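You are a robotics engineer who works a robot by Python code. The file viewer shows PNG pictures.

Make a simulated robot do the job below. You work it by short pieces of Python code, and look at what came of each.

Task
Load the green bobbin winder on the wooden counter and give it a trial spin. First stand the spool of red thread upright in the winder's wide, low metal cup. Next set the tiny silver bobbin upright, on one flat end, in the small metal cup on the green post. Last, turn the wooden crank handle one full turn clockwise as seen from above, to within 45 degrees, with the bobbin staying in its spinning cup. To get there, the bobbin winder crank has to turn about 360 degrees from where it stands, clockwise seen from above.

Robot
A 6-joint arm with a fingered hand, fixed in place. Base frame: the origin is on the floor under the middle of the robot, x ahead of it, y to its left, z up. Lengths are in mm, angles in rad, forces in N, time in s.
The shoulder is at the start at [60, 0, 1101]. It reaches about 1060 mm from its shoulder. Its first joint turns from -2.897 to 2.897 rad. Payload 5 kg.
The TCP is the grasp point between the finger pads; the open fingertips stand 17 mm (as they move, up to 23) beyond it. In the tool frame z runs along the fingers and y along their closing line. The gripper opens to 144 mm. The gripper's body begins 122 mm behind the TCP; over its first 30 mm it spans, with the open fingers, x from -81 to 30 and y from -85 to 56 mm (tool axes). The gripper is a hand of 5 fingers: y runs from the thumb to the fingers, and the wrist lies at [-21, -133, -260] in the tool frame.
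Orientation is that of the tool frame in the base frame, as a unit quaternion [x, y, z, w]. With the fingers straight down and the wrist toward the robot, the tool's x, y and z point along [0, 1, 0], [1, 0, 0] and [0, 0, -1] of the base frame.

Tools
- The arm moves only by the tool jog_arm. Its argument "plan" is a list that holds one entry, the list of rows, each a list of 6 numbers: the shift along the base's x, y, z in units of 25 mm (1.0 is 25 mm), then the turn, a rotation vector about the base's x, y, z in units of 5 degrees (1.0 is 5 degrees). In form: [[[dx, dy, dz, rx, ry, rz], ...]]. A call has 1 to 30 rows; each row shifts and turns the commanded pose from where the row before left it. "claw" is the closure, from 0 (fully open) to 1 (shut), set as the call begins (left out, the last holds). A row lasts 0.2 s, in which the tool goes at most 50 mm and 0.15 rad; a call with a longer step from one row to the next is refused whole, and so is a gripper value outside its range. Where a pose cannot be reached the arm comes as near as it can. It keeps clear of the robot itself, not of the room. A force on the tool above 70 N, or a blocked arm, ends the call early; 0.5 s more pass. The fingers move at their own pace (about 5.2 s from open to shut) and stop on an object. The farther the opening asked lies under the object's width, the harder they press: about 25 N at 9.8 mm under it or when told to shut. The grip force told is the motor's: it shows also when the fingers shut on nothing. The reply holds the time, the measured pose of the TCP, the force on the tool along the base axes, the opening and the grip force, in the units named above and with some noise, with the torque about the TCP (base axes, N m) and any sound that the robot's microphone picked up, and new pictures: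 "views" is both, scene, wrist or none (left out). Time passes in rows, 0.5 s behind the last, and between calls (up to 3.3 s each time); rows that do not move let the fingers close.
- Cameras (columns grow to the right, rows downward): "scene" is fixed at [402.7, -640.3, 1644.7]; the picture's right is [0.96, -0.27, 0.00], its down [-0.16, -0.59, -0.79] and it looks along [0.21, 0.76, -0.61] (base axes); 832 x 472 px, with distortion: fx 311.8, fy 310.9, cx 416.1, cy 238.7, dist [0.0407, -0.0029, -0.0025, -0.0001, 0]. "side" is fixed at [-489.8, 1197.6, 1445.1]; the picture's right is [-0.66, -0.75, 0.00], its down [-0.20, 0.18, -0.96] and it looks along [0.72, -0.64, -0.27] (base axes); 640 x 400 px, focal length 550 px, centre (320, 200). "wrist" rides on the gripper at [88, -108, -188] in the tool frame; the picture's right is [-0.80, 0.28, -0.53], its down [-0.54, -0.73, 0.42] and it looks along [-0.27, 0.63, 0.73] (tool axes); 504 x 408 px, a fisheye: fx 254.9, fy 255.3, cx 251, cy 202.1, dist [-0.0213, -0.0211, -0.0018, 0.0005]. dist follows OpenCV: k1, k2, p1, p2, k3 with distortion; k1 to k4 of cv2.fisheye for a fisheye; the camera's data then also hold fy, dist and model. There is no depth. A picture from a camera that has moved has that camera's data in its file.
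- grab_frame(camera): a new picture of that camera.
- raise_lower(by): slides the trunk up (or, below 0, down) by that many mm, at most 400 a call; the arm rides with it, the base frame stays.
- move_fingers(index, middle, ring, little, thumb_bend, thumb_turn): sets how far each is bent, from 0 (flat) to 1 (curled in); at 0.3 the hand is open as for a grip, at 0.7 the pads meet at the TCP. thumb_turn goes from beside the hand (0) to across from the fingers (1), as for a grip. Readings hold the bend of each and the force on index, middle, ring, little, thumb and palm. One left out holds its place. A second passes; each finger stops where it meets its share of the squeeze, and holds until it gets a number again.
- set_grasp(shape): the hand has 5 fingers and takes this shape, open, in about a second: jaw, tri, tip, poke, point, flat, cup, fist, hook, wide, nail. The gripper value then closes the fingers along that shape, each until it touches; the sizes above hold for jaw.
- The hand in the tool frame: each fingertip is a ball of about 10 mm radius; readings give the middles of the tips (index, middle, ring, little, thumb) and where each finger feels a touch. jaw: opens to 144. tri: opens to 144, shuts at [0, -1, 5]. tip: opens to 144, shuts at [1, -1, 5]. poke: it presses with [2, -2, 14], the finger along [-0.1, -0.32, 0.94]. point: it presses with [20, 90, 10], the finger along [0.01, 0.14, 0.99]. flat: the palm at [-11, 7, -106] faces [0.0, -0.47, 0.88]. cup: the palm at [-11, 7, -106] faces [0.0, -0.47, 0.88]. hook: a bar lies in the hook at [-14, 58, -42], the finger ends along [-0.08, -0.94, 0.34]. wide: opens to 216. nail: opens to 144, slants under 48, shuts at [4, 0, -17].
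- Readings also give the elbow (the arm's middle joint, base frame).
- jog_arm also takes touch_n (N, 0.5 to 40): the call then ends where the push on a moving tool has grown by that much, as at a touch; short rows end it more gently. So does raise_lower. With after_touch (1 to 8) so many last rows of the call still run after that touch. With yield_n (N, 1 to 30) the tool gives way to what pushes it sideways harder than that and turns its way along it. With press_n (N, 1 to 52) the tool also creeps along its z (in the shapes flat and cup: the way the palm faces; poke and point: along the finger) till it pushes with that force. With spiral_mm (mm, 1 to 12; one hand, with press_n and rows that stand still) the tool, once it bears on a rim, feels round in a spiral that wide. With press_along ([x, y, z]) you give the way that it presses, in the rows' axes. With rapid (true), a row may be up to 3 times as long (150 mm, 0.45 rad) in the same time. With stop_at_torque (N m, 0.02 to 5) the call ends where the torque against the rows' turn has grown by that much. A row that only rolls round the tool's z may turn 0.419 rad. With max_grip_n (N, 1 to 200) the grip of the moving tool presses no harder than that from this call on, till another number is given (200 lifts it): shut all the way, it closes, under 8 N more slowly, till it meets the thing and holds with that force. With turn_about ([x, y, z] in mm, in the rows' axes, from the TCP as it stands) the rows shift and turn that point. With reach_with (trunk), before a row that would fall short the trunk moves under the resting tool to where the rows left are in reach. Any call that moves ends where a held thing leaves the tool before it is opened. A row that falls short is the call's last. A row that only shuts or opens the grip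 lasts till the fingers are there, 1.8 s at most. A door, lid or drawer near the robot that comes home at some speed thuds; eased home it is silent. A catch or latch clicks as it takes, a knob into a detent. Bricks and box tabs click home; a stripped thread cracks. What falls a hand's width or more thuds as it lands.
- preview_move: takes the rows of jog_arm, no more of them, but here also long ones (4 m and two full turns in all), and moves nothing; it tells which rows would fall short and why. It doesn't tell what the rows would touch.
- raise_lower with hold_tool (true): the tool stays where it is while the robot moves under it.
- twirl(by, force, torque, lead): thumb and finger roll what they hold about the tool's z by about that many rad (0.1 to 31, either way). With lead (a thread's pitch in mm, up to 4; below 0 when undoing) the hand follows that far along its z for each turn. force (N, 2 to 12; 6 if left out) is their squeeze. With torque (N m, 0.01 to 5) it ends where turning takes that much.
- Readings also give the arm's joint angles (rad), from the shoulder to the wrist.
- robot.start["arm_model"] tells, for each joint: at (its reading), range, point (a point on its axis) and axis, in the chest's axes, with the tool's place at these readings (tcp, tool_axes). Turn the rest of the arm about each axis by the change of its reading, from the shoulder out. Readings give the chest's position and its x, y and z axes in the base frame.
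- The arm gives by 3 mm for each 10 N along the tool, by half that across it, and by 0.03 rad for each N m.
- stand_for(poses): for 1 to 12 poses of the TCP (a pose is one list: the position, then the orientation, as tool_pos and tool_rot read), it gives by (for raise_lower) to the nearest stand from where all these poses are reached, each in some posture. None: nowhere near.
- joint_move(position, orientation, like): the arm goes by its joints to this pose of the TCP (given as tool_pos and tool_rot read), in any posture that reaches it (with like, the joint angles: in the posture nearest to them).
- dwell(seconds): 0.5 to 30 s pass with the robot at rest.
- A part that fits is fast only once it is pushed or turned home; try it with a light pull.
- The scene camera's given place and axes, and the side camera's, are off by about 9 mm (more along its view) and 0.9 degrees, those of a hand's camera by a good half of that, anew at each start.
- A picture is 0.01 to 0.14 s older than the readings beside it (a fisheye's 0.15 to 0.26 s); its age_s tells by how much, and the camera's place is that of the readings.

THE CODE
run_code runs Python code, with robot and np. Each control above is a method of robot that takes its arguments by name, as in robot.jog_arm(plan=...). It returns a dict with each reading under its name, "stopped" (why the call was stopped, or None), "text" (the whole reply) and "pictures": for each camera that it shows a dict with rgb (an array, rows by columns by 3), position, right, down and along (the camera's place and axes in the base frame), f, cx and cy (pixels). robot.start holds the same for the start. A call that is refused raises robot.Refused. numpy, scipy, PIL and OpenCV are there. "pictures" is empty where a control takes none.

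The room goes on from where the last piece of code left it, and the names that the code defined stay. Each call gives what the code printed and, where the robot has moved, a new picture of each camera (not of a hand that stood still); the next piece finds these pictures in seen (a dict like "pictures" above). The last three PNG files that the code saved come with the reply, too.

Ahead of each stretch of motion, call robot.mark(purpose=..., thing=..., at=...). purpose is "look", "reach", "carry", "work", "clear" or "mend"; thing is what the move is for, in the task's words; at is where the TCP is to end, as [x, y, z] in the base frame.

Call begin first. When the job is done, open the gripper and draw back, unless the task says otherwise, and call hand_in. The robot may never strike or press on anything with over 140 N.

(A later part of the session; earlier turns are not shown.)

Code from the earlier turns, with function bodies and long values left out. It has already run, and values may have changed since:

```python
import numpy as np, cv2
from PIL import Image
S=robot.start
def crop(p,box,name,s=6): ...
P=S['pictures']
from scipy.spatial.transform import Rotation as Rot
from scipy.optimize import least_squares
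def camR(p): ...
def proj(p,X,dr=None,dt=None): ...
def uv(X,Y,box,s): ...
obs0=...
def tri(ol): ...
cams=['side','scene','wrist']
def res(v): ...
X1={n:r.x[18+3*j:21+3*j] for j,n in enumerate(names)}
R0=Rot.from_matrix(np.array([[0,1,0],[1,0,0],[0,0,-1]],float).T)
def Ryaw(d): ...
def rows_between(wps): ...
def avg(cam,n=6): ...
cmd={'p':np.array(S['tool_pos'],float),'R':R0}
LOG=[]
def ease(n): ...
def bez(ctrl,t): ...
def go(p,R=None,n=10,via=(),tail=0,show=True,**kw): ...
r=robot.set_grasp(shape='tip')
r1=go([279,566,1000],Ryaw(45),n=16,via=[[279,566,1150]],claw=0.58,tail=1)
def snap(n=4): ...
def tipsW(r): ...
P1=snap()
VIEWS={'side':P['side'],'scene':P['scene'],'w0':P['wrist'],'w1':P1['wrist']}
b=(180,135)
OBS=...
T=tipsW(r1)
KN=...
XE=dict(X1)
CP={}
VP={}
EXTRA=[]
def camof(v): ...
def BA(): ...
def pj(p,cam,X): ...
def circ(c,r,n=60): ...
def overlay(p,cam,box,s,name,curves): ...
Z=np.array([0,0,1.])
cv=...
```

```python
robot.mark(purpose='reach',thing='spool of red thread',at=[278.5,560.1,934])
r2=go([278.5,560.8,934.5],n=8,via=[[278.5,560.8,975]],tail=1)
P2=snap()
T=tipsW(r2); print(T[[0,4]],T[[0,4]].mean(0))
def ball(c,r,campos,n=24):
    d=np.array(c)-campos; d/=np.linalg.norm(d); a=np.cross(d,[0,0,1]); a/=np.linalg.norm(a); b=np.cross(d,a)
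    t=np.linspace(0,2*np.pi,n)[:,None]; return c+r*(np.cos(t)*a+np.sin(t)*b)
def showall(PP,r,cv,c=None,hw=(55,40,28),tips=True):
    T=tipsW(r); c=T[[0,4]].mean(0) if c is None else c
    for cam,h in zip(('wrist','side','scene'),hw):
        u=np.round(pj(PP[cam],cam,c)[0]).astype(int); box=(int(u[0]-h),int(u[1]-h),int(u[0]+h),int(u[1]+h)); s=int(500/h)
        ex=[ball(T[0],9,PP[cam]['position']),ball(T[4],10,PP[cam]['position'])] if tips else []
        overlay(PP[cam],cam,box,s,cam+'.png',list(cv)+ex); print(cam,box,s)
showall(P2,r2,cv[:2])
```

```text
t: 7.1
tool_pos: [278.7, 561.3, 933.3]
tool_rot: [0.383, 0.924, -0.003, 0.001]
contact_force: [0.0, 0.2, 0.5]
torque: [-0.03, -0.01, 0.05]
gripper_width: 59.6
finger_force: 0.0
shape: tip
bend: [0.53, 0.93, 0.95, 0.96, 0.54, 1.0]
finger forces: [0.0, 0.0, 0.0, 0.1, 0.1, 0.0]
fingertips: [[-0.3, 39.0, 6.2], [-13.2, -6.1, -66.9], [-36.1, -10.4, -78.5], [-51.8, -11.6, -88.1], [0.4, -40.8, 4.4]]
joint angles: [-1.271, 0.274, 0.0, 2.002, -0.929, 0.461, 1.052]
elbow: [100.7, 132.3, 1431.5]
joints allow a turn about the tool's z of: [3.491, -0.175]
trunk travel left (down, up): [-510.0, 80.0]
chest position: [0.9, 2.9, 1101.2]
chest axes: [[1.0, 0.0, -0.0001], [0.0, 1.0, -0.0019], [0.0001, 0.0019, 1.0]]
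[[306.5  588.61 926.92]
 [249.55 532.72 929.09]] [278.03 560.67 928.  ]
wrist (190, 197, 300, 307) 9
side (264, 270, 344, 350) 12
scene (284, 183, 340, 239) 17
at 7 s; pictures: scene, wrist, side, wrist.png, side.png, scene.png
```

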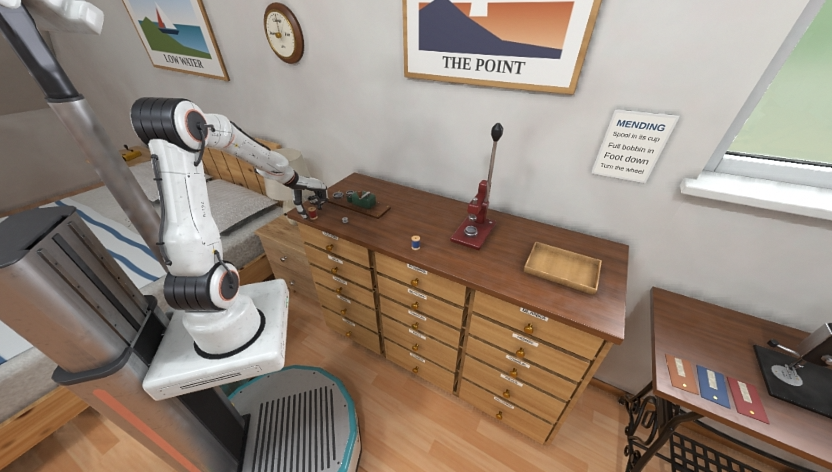

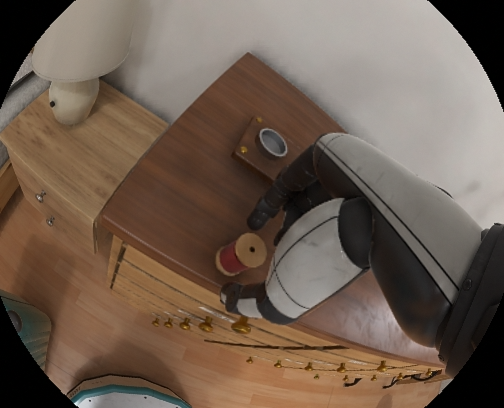

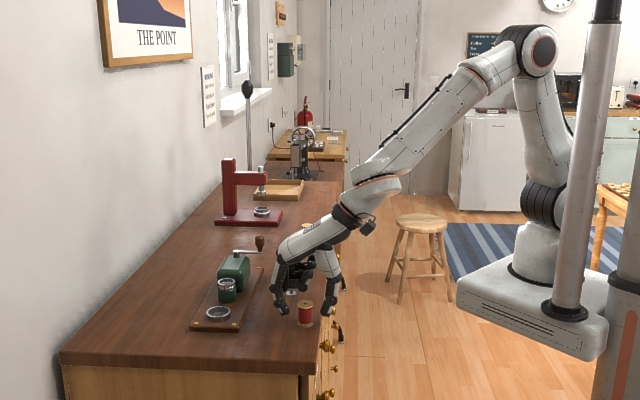

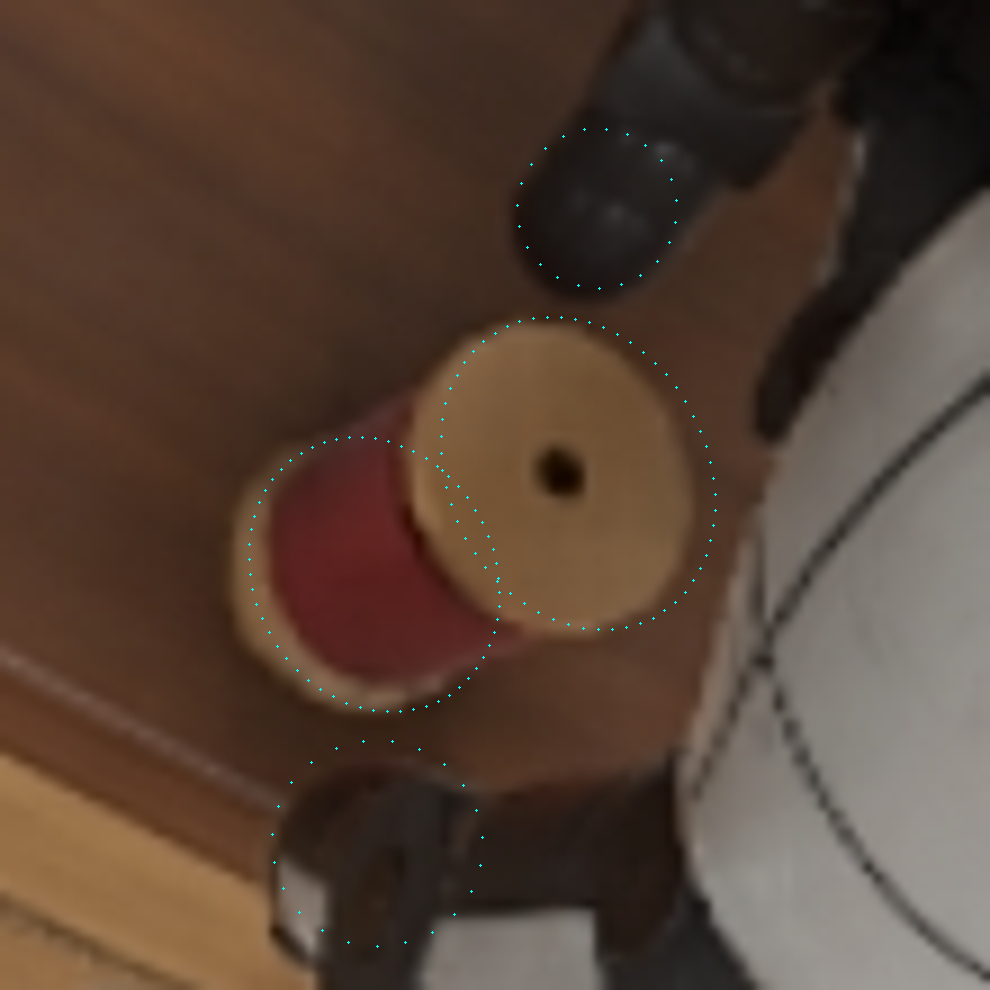

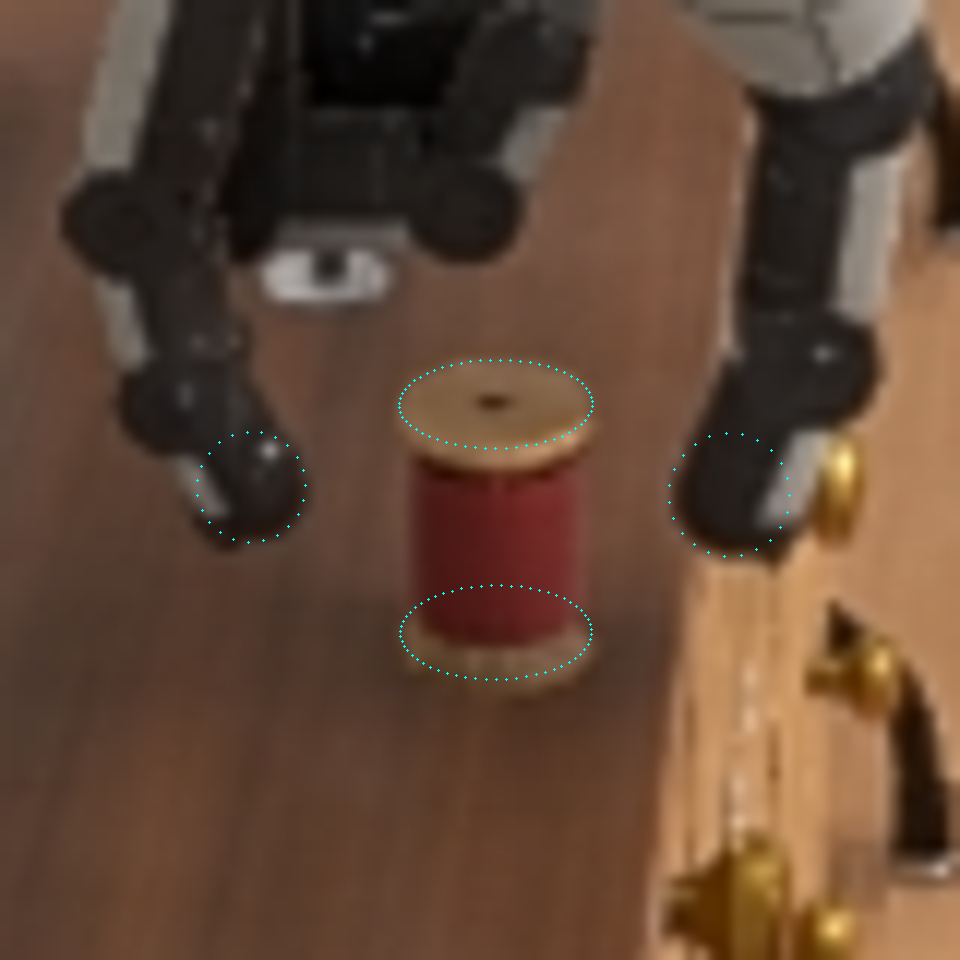

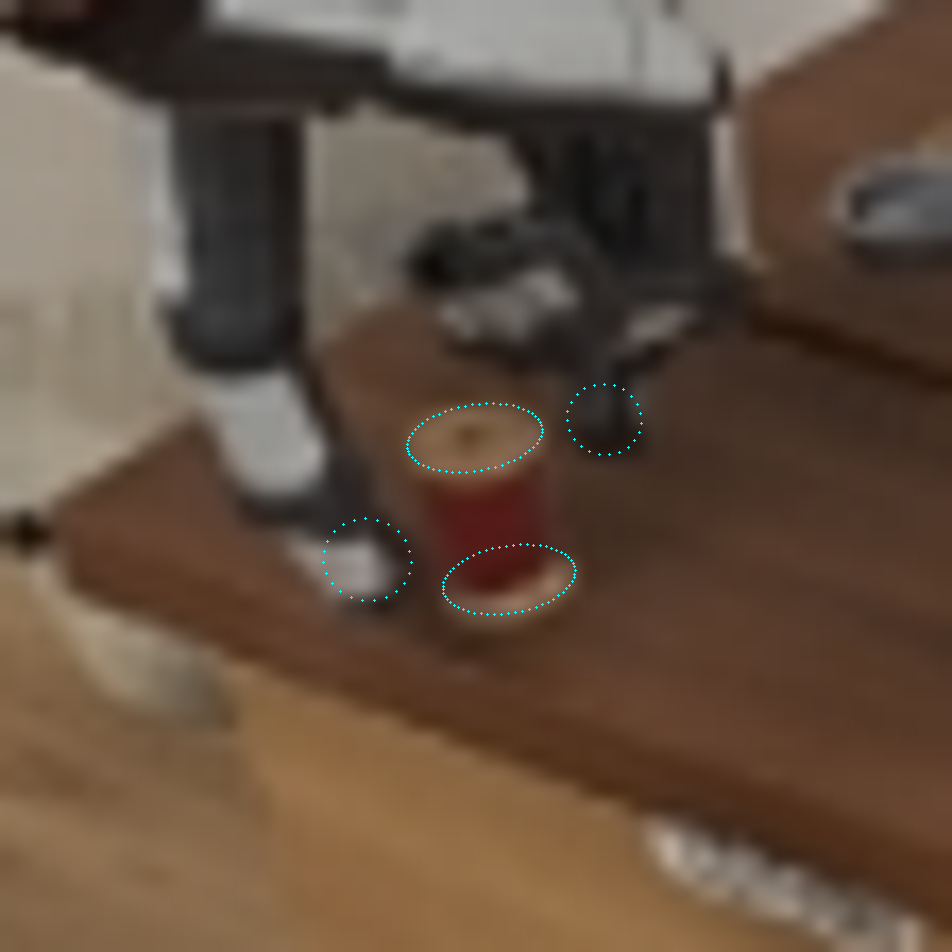

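```python
def mount(p,r):
    R=Rot.from_quat(r['tool_rot']).as_matrix()
    return R.T@(p['position']-np.array(r['tool_pos'])), R.T@camR(p)
for p,r in((P['wrist'],S),(P1['wrist'],r1),(P2['wrist'],r2),(seen['wrist'],r2)):
    t,M=mount(p,r); print(t,np.degrees(Rot.from_matrix(M).as_rotvec()),p['position'])
g=robot.grab_frame(camera='wrist'); print({k:v for k,v in g.items() if k!='pictures'})
crop(P2['wrist'],(225,105,305,175),'wrist.png',12)
```

```text
[  86.83 -109.33 -189.68] [-34.86  45.81 142.24] [  13.2  526.9 1470.3]
[  86.76 -108.51 -191.35] [-34.97  46.05 142.17] [ 141.1  550.5 1190.6]
[  86.56 -109.98 -189.34] [-35.08  46.05 142.14] [ 139.8  546.  1122.8]
[  86.56 -109.98 -189.34] [-35.08  46.05 142.14] [ 139.8  546.  1122.8]
{'stopped': None, 'text': 'taken', 'taken': ''}
at 7 s; pictures: wrist.png
```

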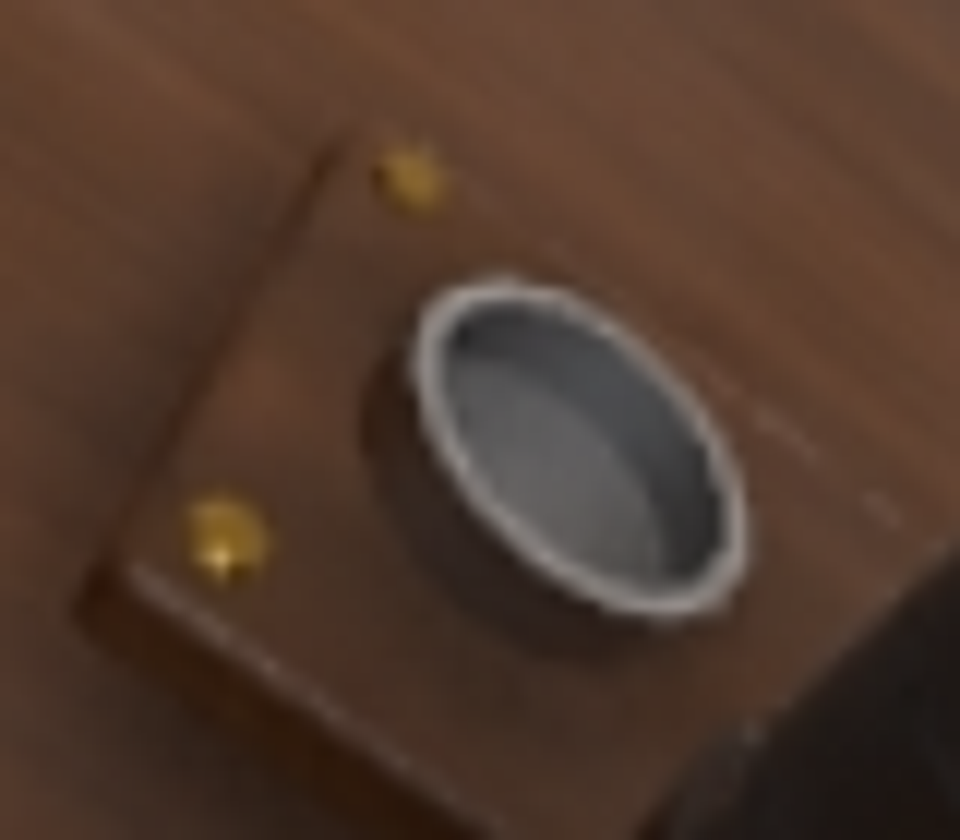

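```python
ms=[mount(p,r) for p,r in((P['wrist'],S),(P1['wrist'],r1),(P2['wrist'],r2))]
Mt=np.mean([m[0] for m in ms],0); MR=Rot.from_matrix([m[1] for m in ms]).mean()
def fused(p,r):
    Ra=Rot.from_quat(r['tool_rot']); Rb=Rot.from_matrix(camR(p))*MR.inv()
    pb=p['position']-Rb.apply(Mt)
    R=Rot.from_quat([Ra.as_quat(),Rb.as_quat()]).mean(); t=(pb+np.array(r['tool_pos']))/2
    return t,R
def camfrom(t,R,p=None):
    q=dict(P['wrist'] if p is None else p); M=(R*MR).as_matrix()
    q['position']=t+R.apply(Mt); q['right'],q['down'],q['along']=M.T; return q
TOOLCAM=camfrom(np.zeros(3),Rot.identity())
def addview(n,PP,r):
    t,R=fused(PP['wrist'],r); VIEWS[n]=camfrom(t,R,PP['wrist']); print(n,t,r['tool_pos'])
    return R.apply(np.array(r['fingertips']))+t
addview('w0',P,S); T1=addview('w1',P1,r1); T2=addview('w2',P2,r2); VIEWS['wT']=TOOLCAM
b=(190,197); b2=(225,105)
OBS+=[('spool','w2',uv(559,472,b,9),.3),('cupL','w2',uv(580,447,b2,12),.3),('s1','w2',uv(413,178,b2,12),.3),('s2','w2',uv(227,538,b2,12),.3)]
ft=np.array(r2['fingertips'])
KN=[(ft[0],'wT',uv(596,220,b,9),.6),(ft[4],'wT',uv(372,858,b,9),1.0),
    (T1[0],'side',uv(325,455,(250,235),10),.6),(T1[4],'side',uv(740,462,(250,235),10),.6),
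    (T1[0],'scene',uv(440,403,(280,160),12),.5),(T1[4],'scene',uv(265,503,(280,160),12),.5),
    (T2[0],'side',uv(253,487,(264,270),12),.6),(T2[4],'side',uv(735,493,(264,270),12),.6),
    (T2[0],'scene',uv(602,412,(284,183),17),.6),(T2[4],'scene',uv(370,570,(284,183),17),.6)]
BA()
t,R=fused(P2['wrist'],r2); print('spool in tool',R.inv().apply(XE['spool']-t))
def backz(p,cam,u,z):
    f=lambda x:pj(p,cam,[x[0],x[1],z])[0]-u
    d=camR(p)[:,2]; x0=p['position']+d*(z-p['position'][2])/d[2]
    return np.r_[least_squares(f,x0[:2]).x,z]
for z in(-8,-9,-10,-11): print(backz(TOOLCAM,'wrist',uv(559,472,b,9),z))
```

```text
w0 [ 122.55  439.94 1280.51] [122.8, 439.8, 1280.9]
w1 [279.4  564.98 999.75] [279.1, 564.6, 999.1]
w2 [278.68 561.   933.04] [278.7, 561.3, 933.3]
  res s3 scene [ 0.3  -0.62]
  tip wT [-0.35  0.25]
  tip wT [-0.09 -0.35]
  tip side [ 0.6  -0.31]
  tip side [-0.41 -0.4 ]
  tip scene [0.03 0.18]
  tip scene [ 0.13 -0.24]
  tip side [ 0.16 -0.17]
  tip side [-0.27  0.11]
  tip scene [0.18 0.56]
  tip scene [-0.11 -0.44]
cost 18.992389903105252
side [-0.31 -0.12 -0.55] [ 0.37 -0.72  3.91]
scene [ 0.16 -0.08 -0.23] [ 1.31 -3.7  -1.91]
wrist [-0.45  0.14  0.3 ] [ 1.7   1.47 -0.05]
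bob [404.07 496.59 912.33] [1.12 0.94 1.04]
cupL [392.66 690.37 923.22] [1.07 0.85 1.03]
cupS [445.4  637.92 955.75] [1.26 1.   1.12]
hub [519.94 563.72 984.42] [2.03 1.55 1.67]
knob [ 481.64  524.78 1014.54] [1.87 1.48 1.56]
s1 [397.99 738.39 913.67] [1.12 0.97 0.97]
s2 [344.53 684.51 913.62] [0.92 0.77 0.96]
s3 [542.11 488.43 913.63] [1.41 1.2  0.97]
s4 [596.48 542.81 913.65] [1.65 1.51 0.99]
spool [277.4  560.3  943.59] [0.75 0.53 0.85]
spool in tool [  0.36  -1.45 -10.55]
[ 0.39 -0.19 -8.  ]
[ 0.86 -0.8  -9.  ]
[  1.32  -1.4  -10.  ]
[  1.78  -2.   -11.  ]
at 7 s; pictures: none, as the robot has not moved
```

```python
r3=robot.jog_arm(plan=[[[0.]*6]*2],claw=1.0,max_grip_n=8); print(r3['text'])
P3=snap(); showall(P3,r3,[circ(XE['spool'],16),circ(XE['spool']-43*Z,16)])
```

```text
t: 9.4
tool_pos: [278.7, 561.4, 933.7]
tool_rot: [0.383, 0.924, -0.003, 0.001]
contact_force: [-0.5, 0.6, -0.2]
mean force: [-0.03, 0.13, 0.03]
torque: [0.0, 0.02, -0.04]
gripper_width: 27.1
finger_force: 7.8
shape: tip
bend: [0.62, 0.98, 0.99, 1.0, 0.63, 1.0]
finger forces: [7.5, 0.0, 0.0, 0.0, 7.5, 0.0]
fingertips: [[0.3, 22.3, 4.7], [-11.9, -5.1, -77.1], [-35.6, -8.7, -87.2], [-51.0, -8.4, -95.0], [-0.4, -25.2, 4.0]]
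touch: [[0.7, 15.9, 6.4], -, -, -, [-0.9, -15.8, 3.5]]
joint angles: [-1.271, 0.272, 0.0, 2.002, -0.93, 0.461, 1.054]
elbow: [100.7, 132.3, 1431.5]
joints allow a turn about the tool's z of: [3.491, -0.175]
trunk travel left (down, up): [-510.0, 80.0]
chest position: [0.9, 2.8, 1101.2]
chest axes: [[1.0, 0.0, -0.0001], [0.0, 1.0, -0.0018], [0.0001, 0.0018, 1.0]]
wrist (190, 198, 300, 308) 9
side (265, 270, 345, 350) 12
scene (284, 183, 340, 239) 17
at 9 s; pictures: scene, wrist, side, wrist.png, side.png, scene.png
```

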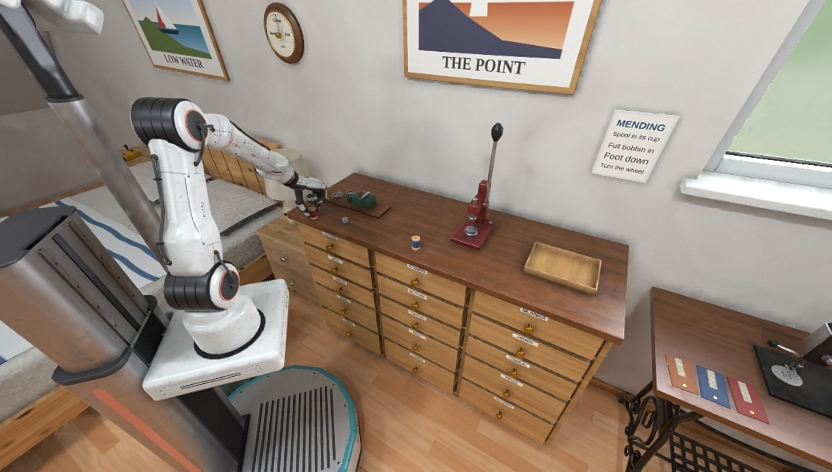

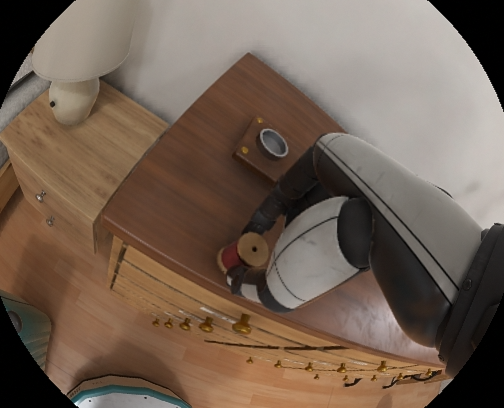

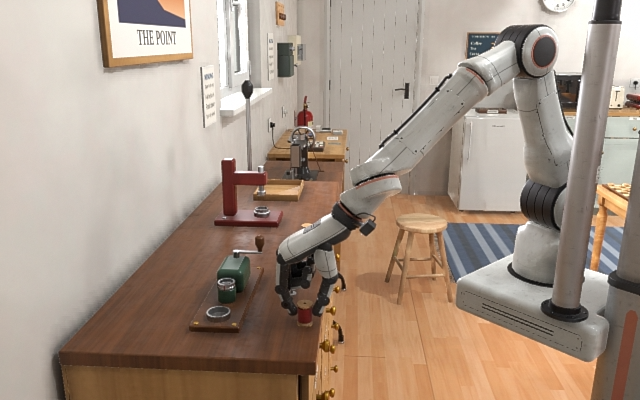

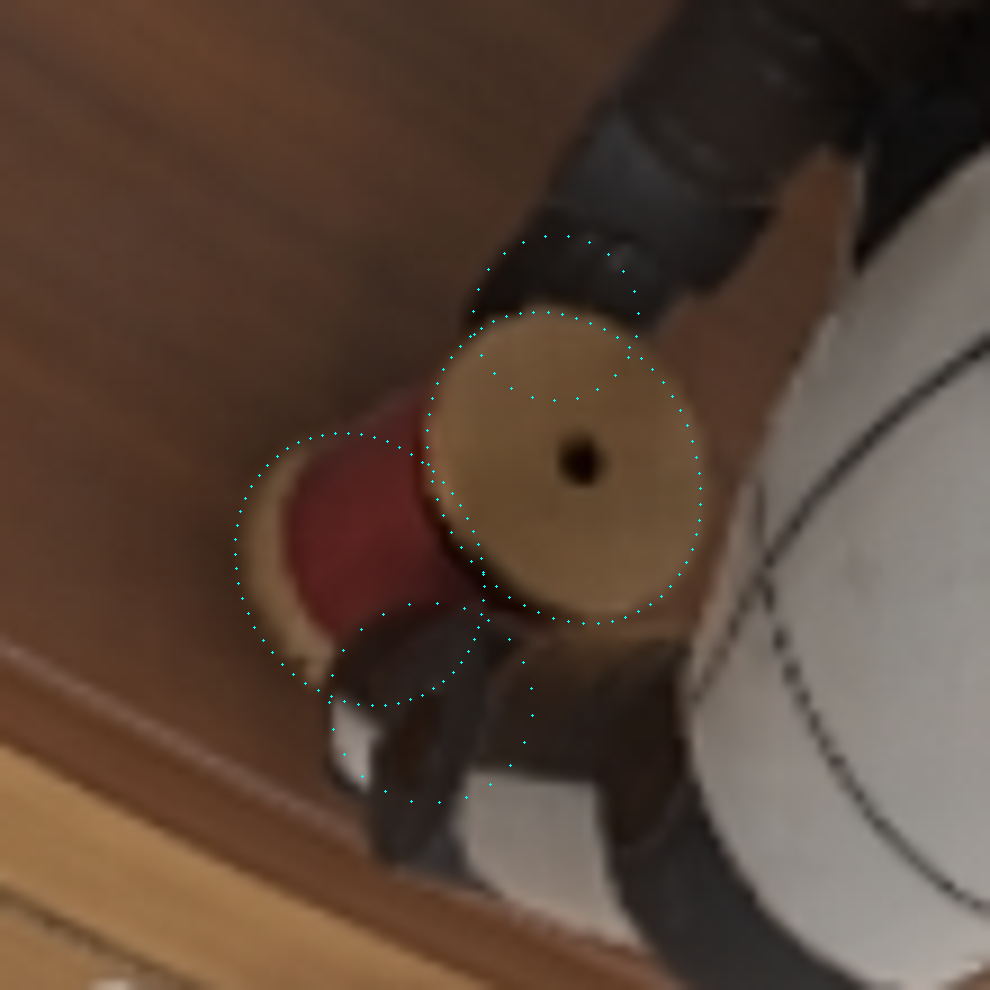

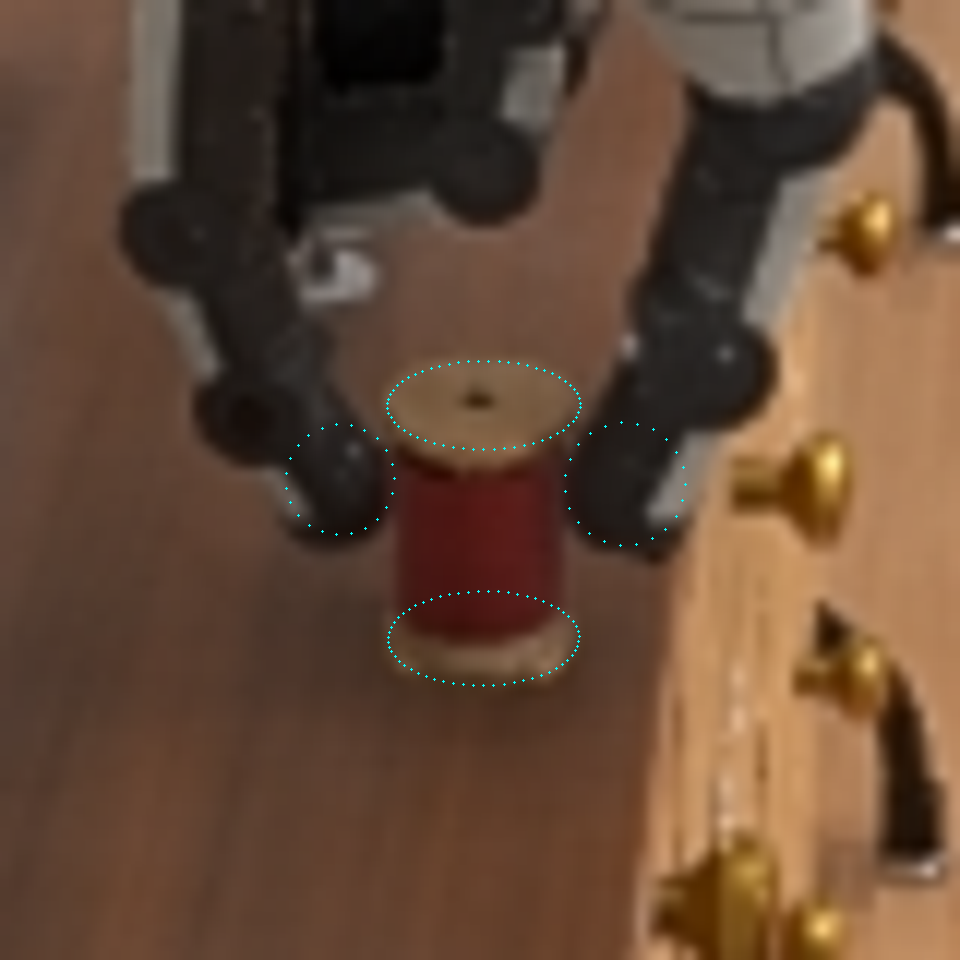

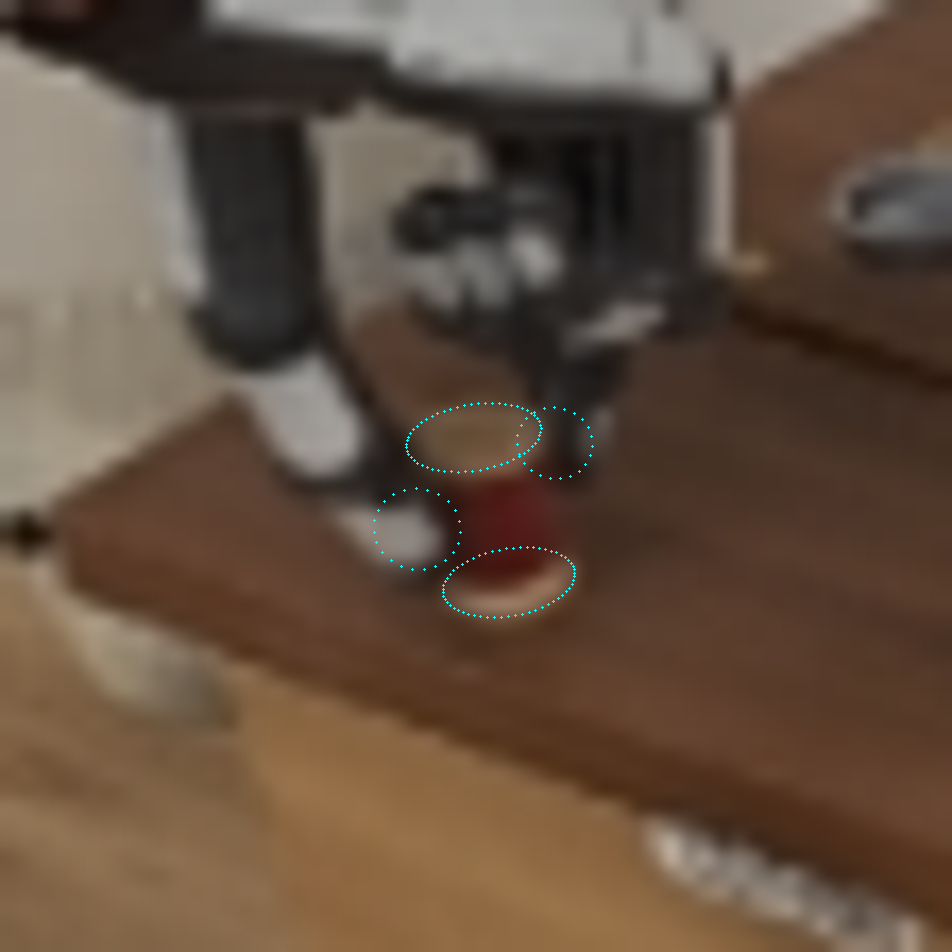

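```python
robot.mark(purpose='carry',thing='spool of red thread',at=[393.7,691.4,946])
r4=go([393.7,691.4,969],n=14,via=[[278.5,560.8,1010],[385,682,1010]],tail=1)
P4=snap(); T4=addview('w4',P4,r4); t,R=fused(P4['wrist'],r4); P4['wrist']=VIEWS['w4']
st=t+R.apply([0,-1.4,-10.5])
showall(P4,r4,[circ(st,16),circ(st-43*Z,16),circ(XE['cupL'],23),circ(XE['cupL'],20),circ(XE['cupS'],17.5),np.array([XE['s1'],XE['s2']])],c=st-30*Z)
```

```text
t: 12.6
tool_pos: [394.8, 689.9, 969.4]
tool_rot: [0.382, 0.924, 0.0, 0.001]
contact_force: [0.0, -0.6, 0.3]
torque: [0.03, -0.01, 0.03]
gripper_width: 27.0
finger_force: 7.9
shape: tip
bend: [0.62, 1.0, 1.0, 1.0, 0.63, 1.0]
finger forces: [7.5, 0.0, 0.0, 0.1, 7.5, 0.0]
fingertips: [[0.3, 22.3, 4.7], [-12.7, -2.4, -83.0], [-36.0, -6.6, -93.5], [-54.3, -7.2, -100.2], [-0.4, -25.2, 4.0]]
touch: [[0.8, 15.4, 5.7], -, -, -, [-1.7, -16.6, 3.8]]
joint angles: [-1.154, 0.635, 0.0, 1.358, -0.579, 0.663, 0.476]
elbow: [158.6, 218.5, 1364.6]
joints allow a turn about the tool's z of: [1.222, -1.571]
trunk travel left (down, up): [-510.0, 80.0]
chest position: [1.3, 3.4, 1101.2]
chest axes: [[1.0, 0.0, -0.0005], [0.0, 1.0, -0.0023], [0.0005, 0.0023, 1.0]]
w4 [395.32 690.9  968.6 ] [394.8, 689.9, 969.4]
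wrist (182, 203, 292, 313) 9
side (177, 259, 257, 339) 12
scene (309, 161, 365, 217) 17
at 13 s; pictures: scene, wrist, side, wrist.png, side.png, scene.png
```

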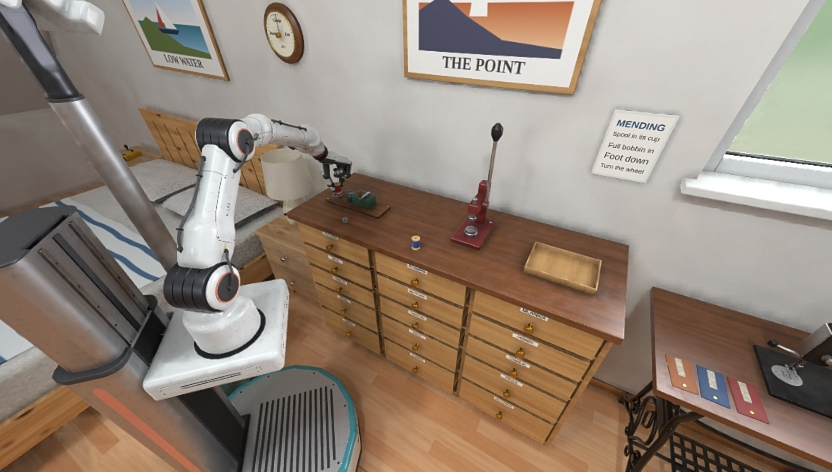

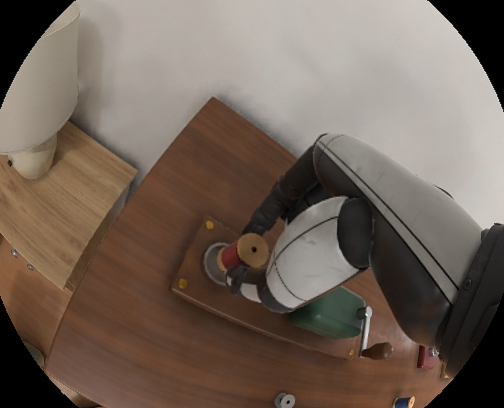

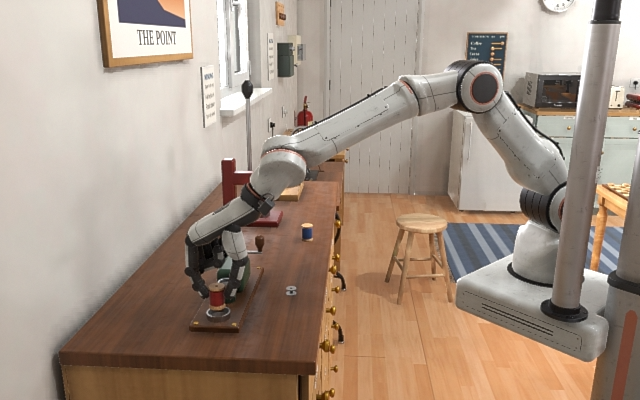

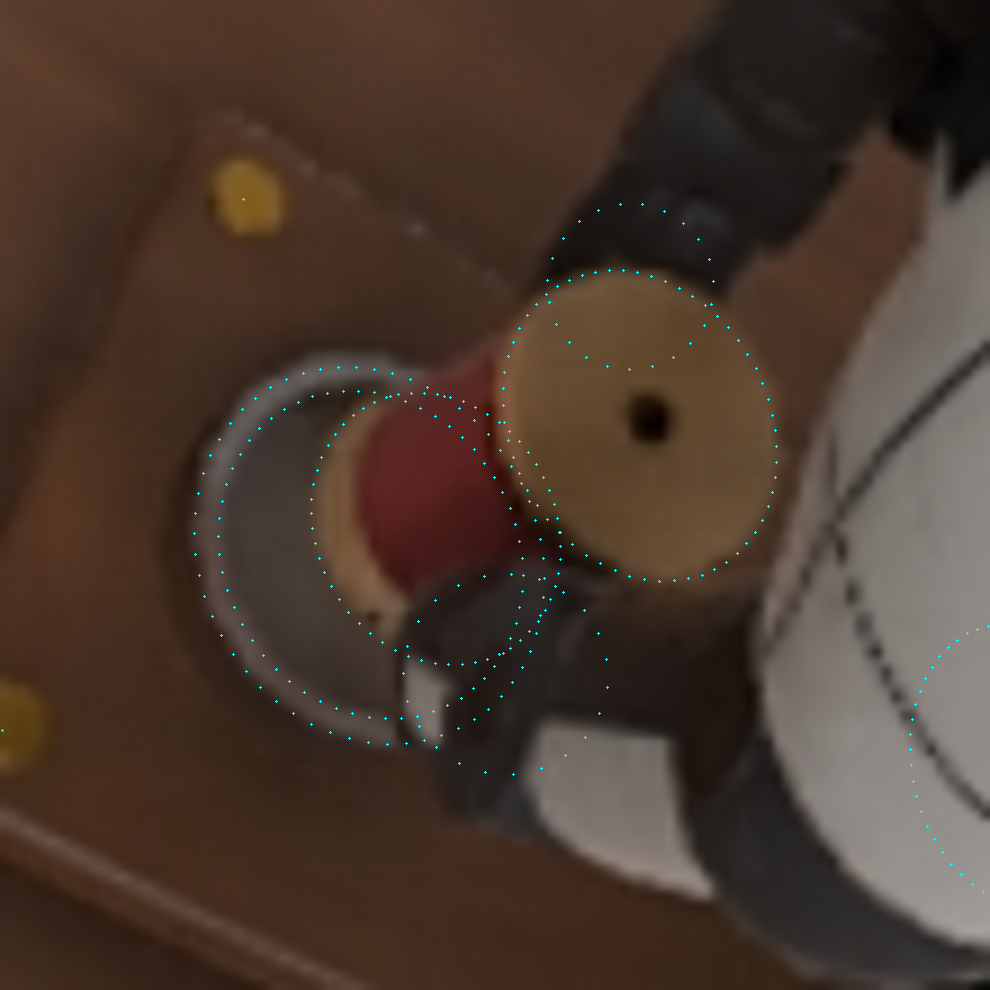

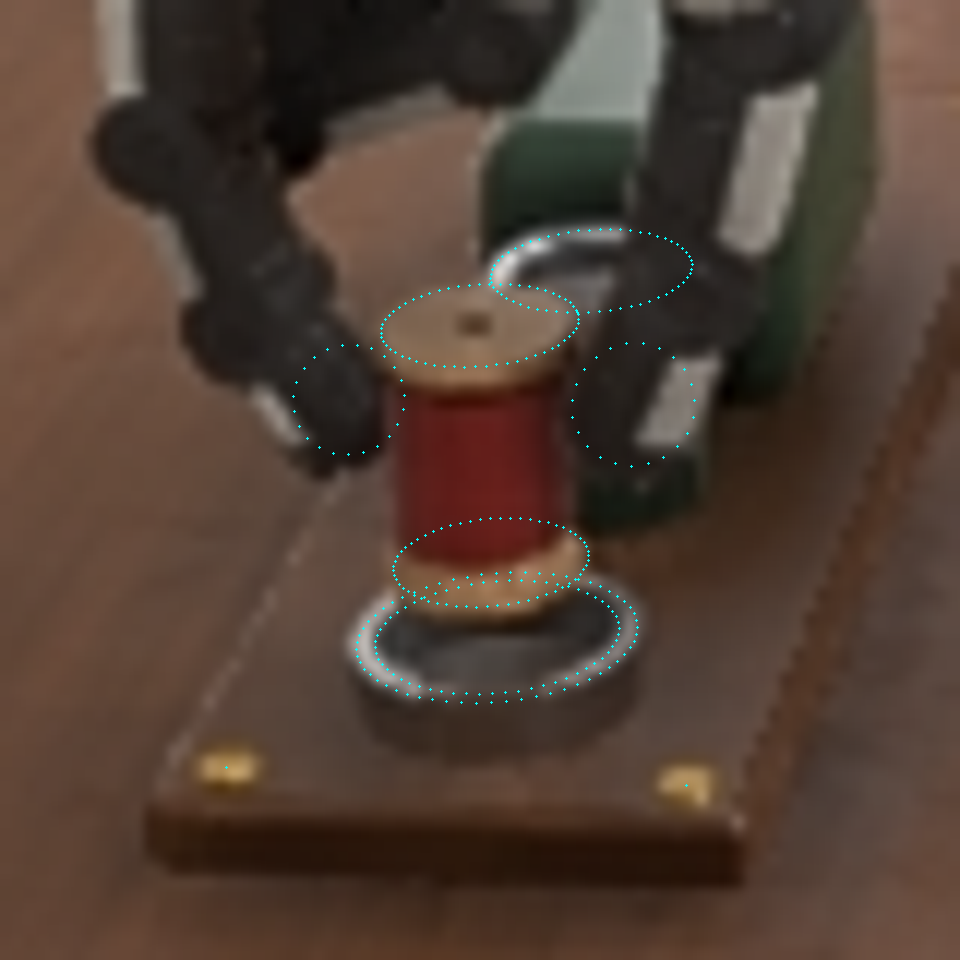

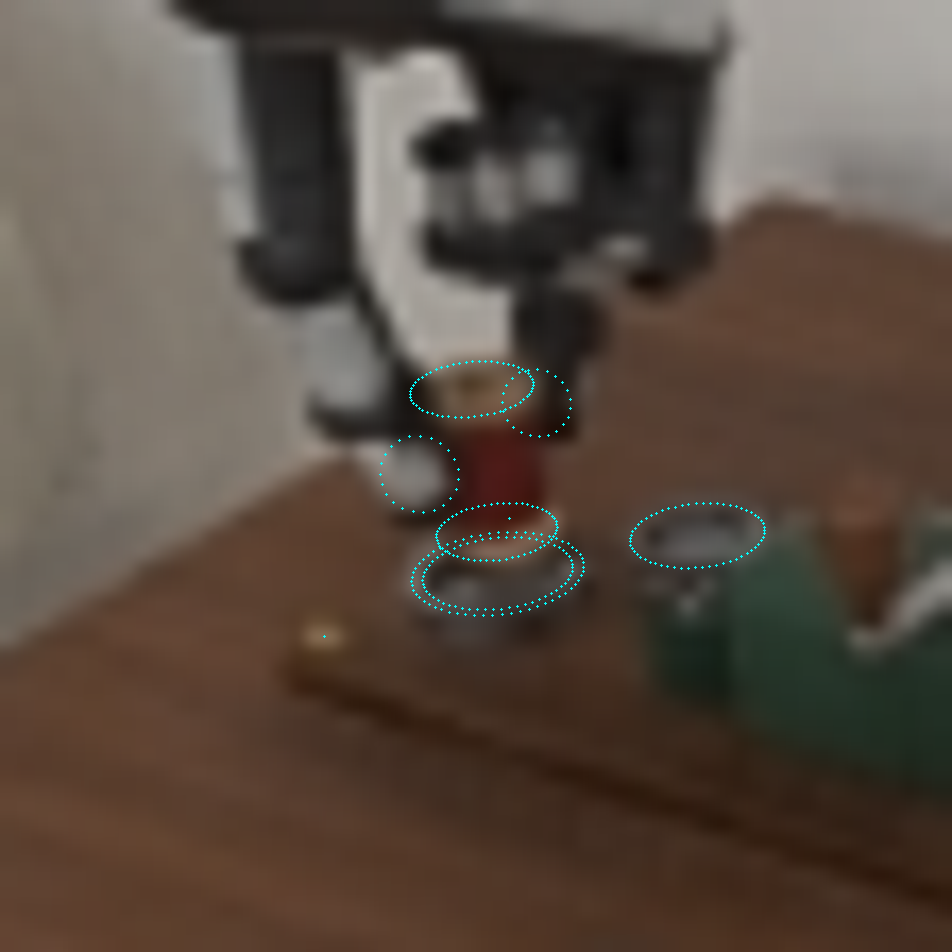

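```python
r5=go([392.8,691.9,944],n=10,via=[[392.8,691.9,955]],touch_n=2.5)
P5=snap(); T5=addview('w5',P5,r5); t,R=fused(P5['wrist'],r5); P5['wrist']=VIEWS['w5']
st=t+R.apply([0,-1.4,-10.5])
showall(P5,r5,[circ(XE['cupL'],23),np.array([XE['s1'],XE['s2']])],c=st-30*Z,tips=False)
```

```text
t: 15.0
tool_pos: [395.7, 691.9, 947.1]
tool_rot: [0.381, 0.925, 0.0, 0.001]
contact_force: [0.2, -0.8, 1.7]
torque: [-0.02, 0.02, 0.02]
gripper_width: 27.0
finger_force: 8.0
shape: tip
bend: [0.62, 1.0, 1.0, 1.0, 0.63, 1.0]
finger forces: [7.7, 0.0, 0.0, 0.0, 7.7, 0.0]
fingertips: [[0.3, 22.3, 4.7], [-12.7, -2.4, -83.0], [-36.0, -6.6, -93.5], [-54.3, -7.2, -100.2], [0.3, -24.1, 4.5]]
touch: [[0.8, 16.0, 4.6], -, -, -, [-1.1, -16.6, 3.5]]
joint angles: [-1.157, 0.661, 0.0, 1.372, -0.599, 0.621, 0.525]
elbow: [158.6, 227.4, 1356.5]
joints allow a turn about the tool's z of: [1.222, -0.175]
trunk travel left (down, up): [-510.0, 80.0]
chest position: [1.3, 3.3, 1101.2]
chest axes: [[1.0, 0.0, -0.0004], [0.0, 1.0, -0.0022], [0.0004, 0.0022, 1.0]]
stopped in row 9: the force on the tool changed by as much as was asked; the commanded pose now lies on the row's line, as far along as the tool got
w5 [394.57 692.74 946.69] [395.7, 691.9, 947.1]
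wrist (181, 203, 291, 313) 9
side (177, 270, 257, 350) 12
scene (310, 165, 366, 221) 17
at 15 s; pictures: scene, wrist, side, wrist.png, side.png, scene.png
```

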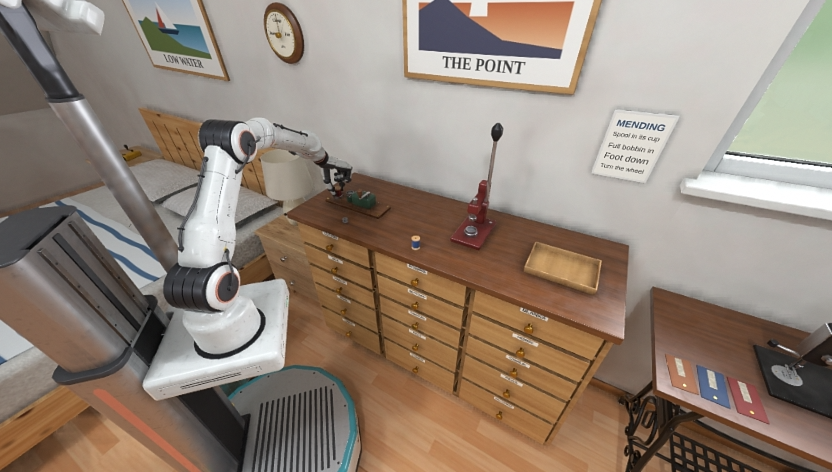

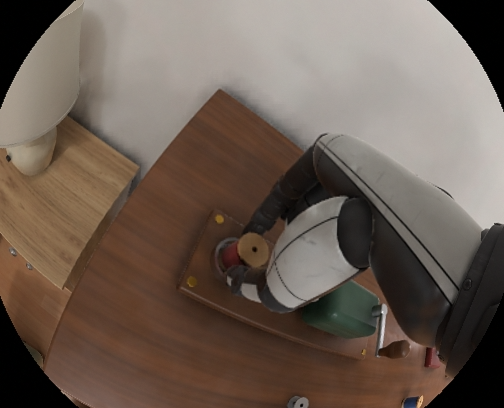

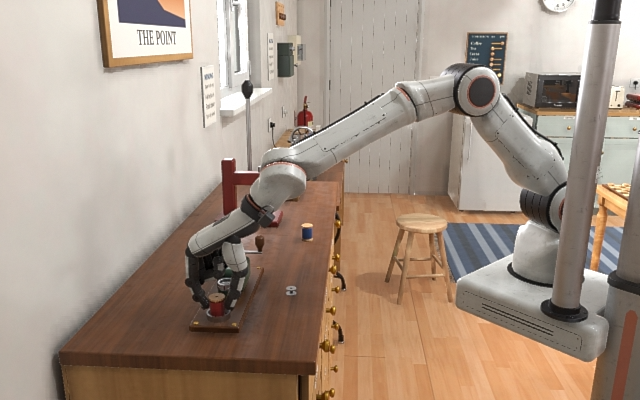

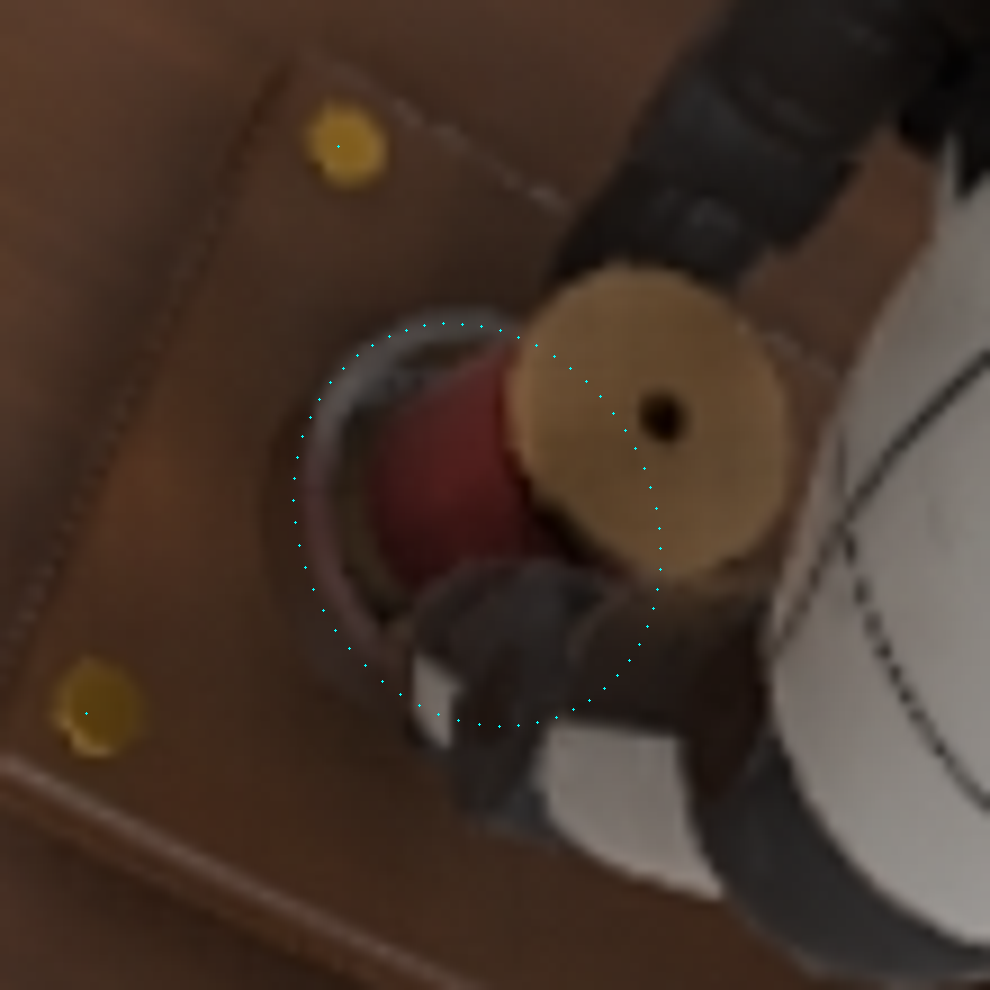

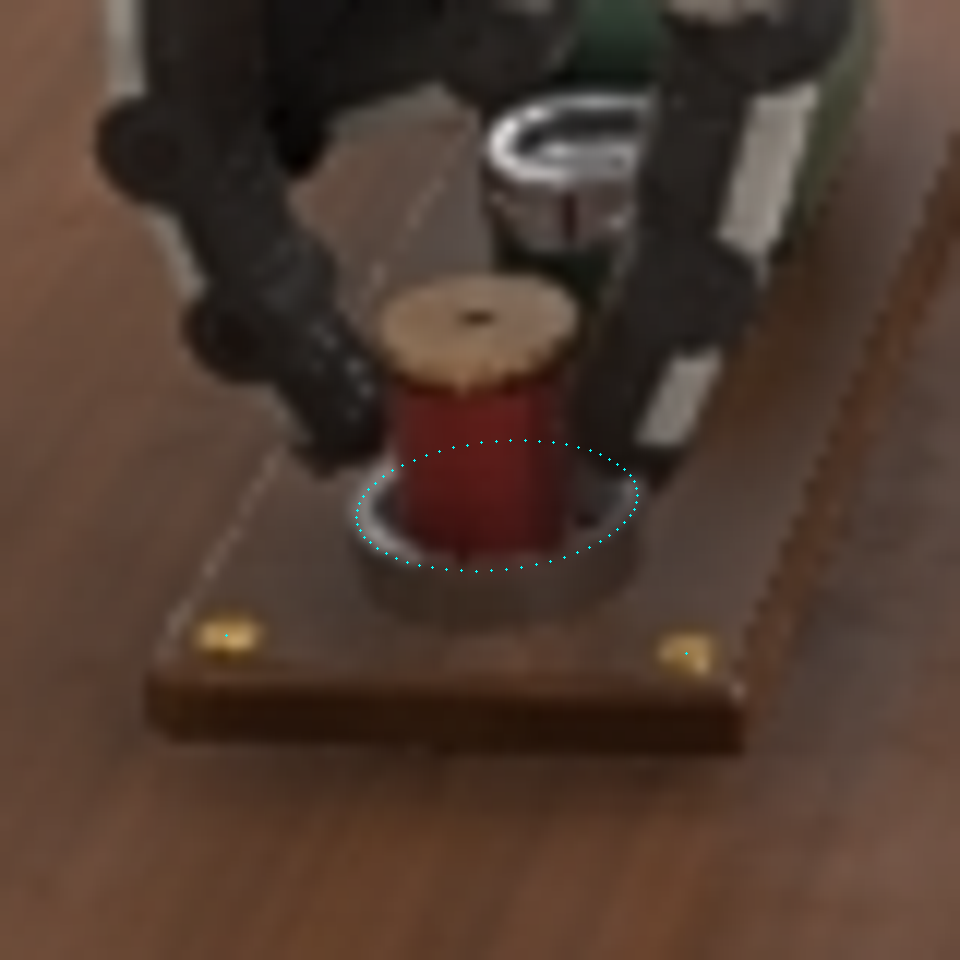

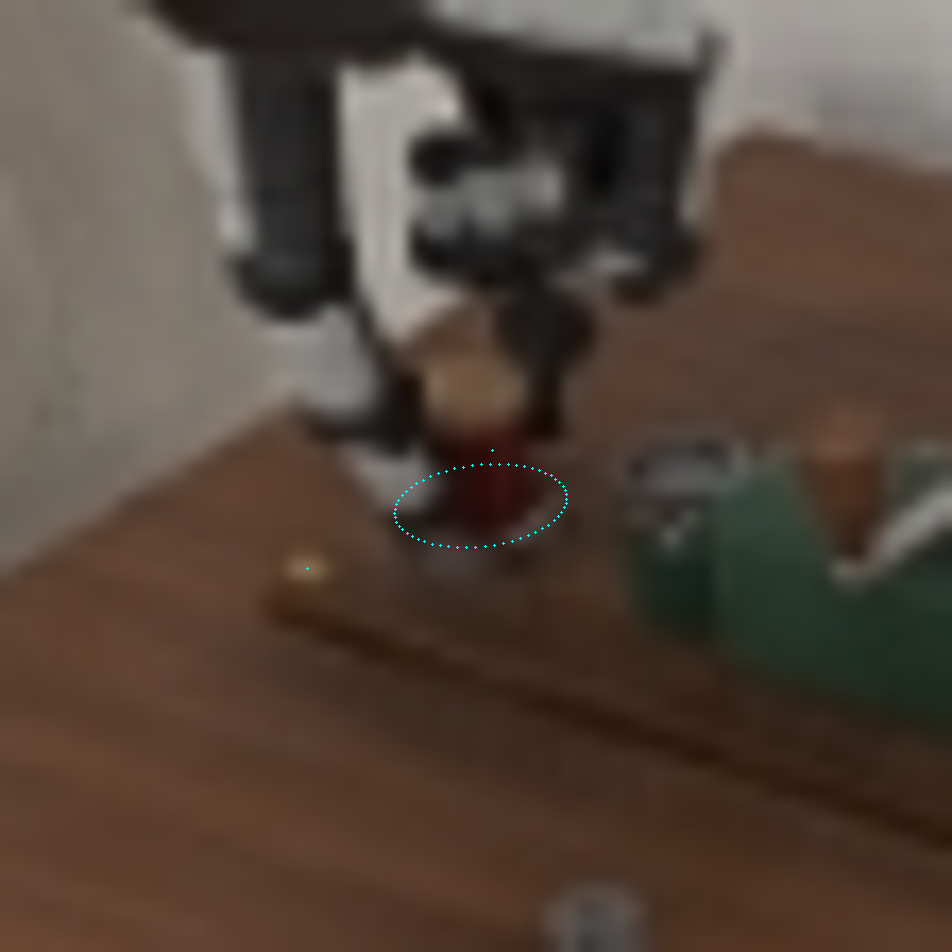

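```python
cmd['p']=np.array([392.8,691.9,947.0]); cmd['R']=Ryaw(45)
pts=[np.array([XE[k] for k in('bob','hub','knob','s3','s2')])]
overlay(P4['wrist'],'wrist',(265,280,415,408),8,'a.png',pts)
overlay(P5['wrist'],'wrist',(275,275,425,408),8,'b.png',pts)
overlay(P4['wrist'],'wrist',(165,265,205,305),10,'c.png',pts)
```

```text
at 15 s; pictures: a.png, b.png, c.png
```

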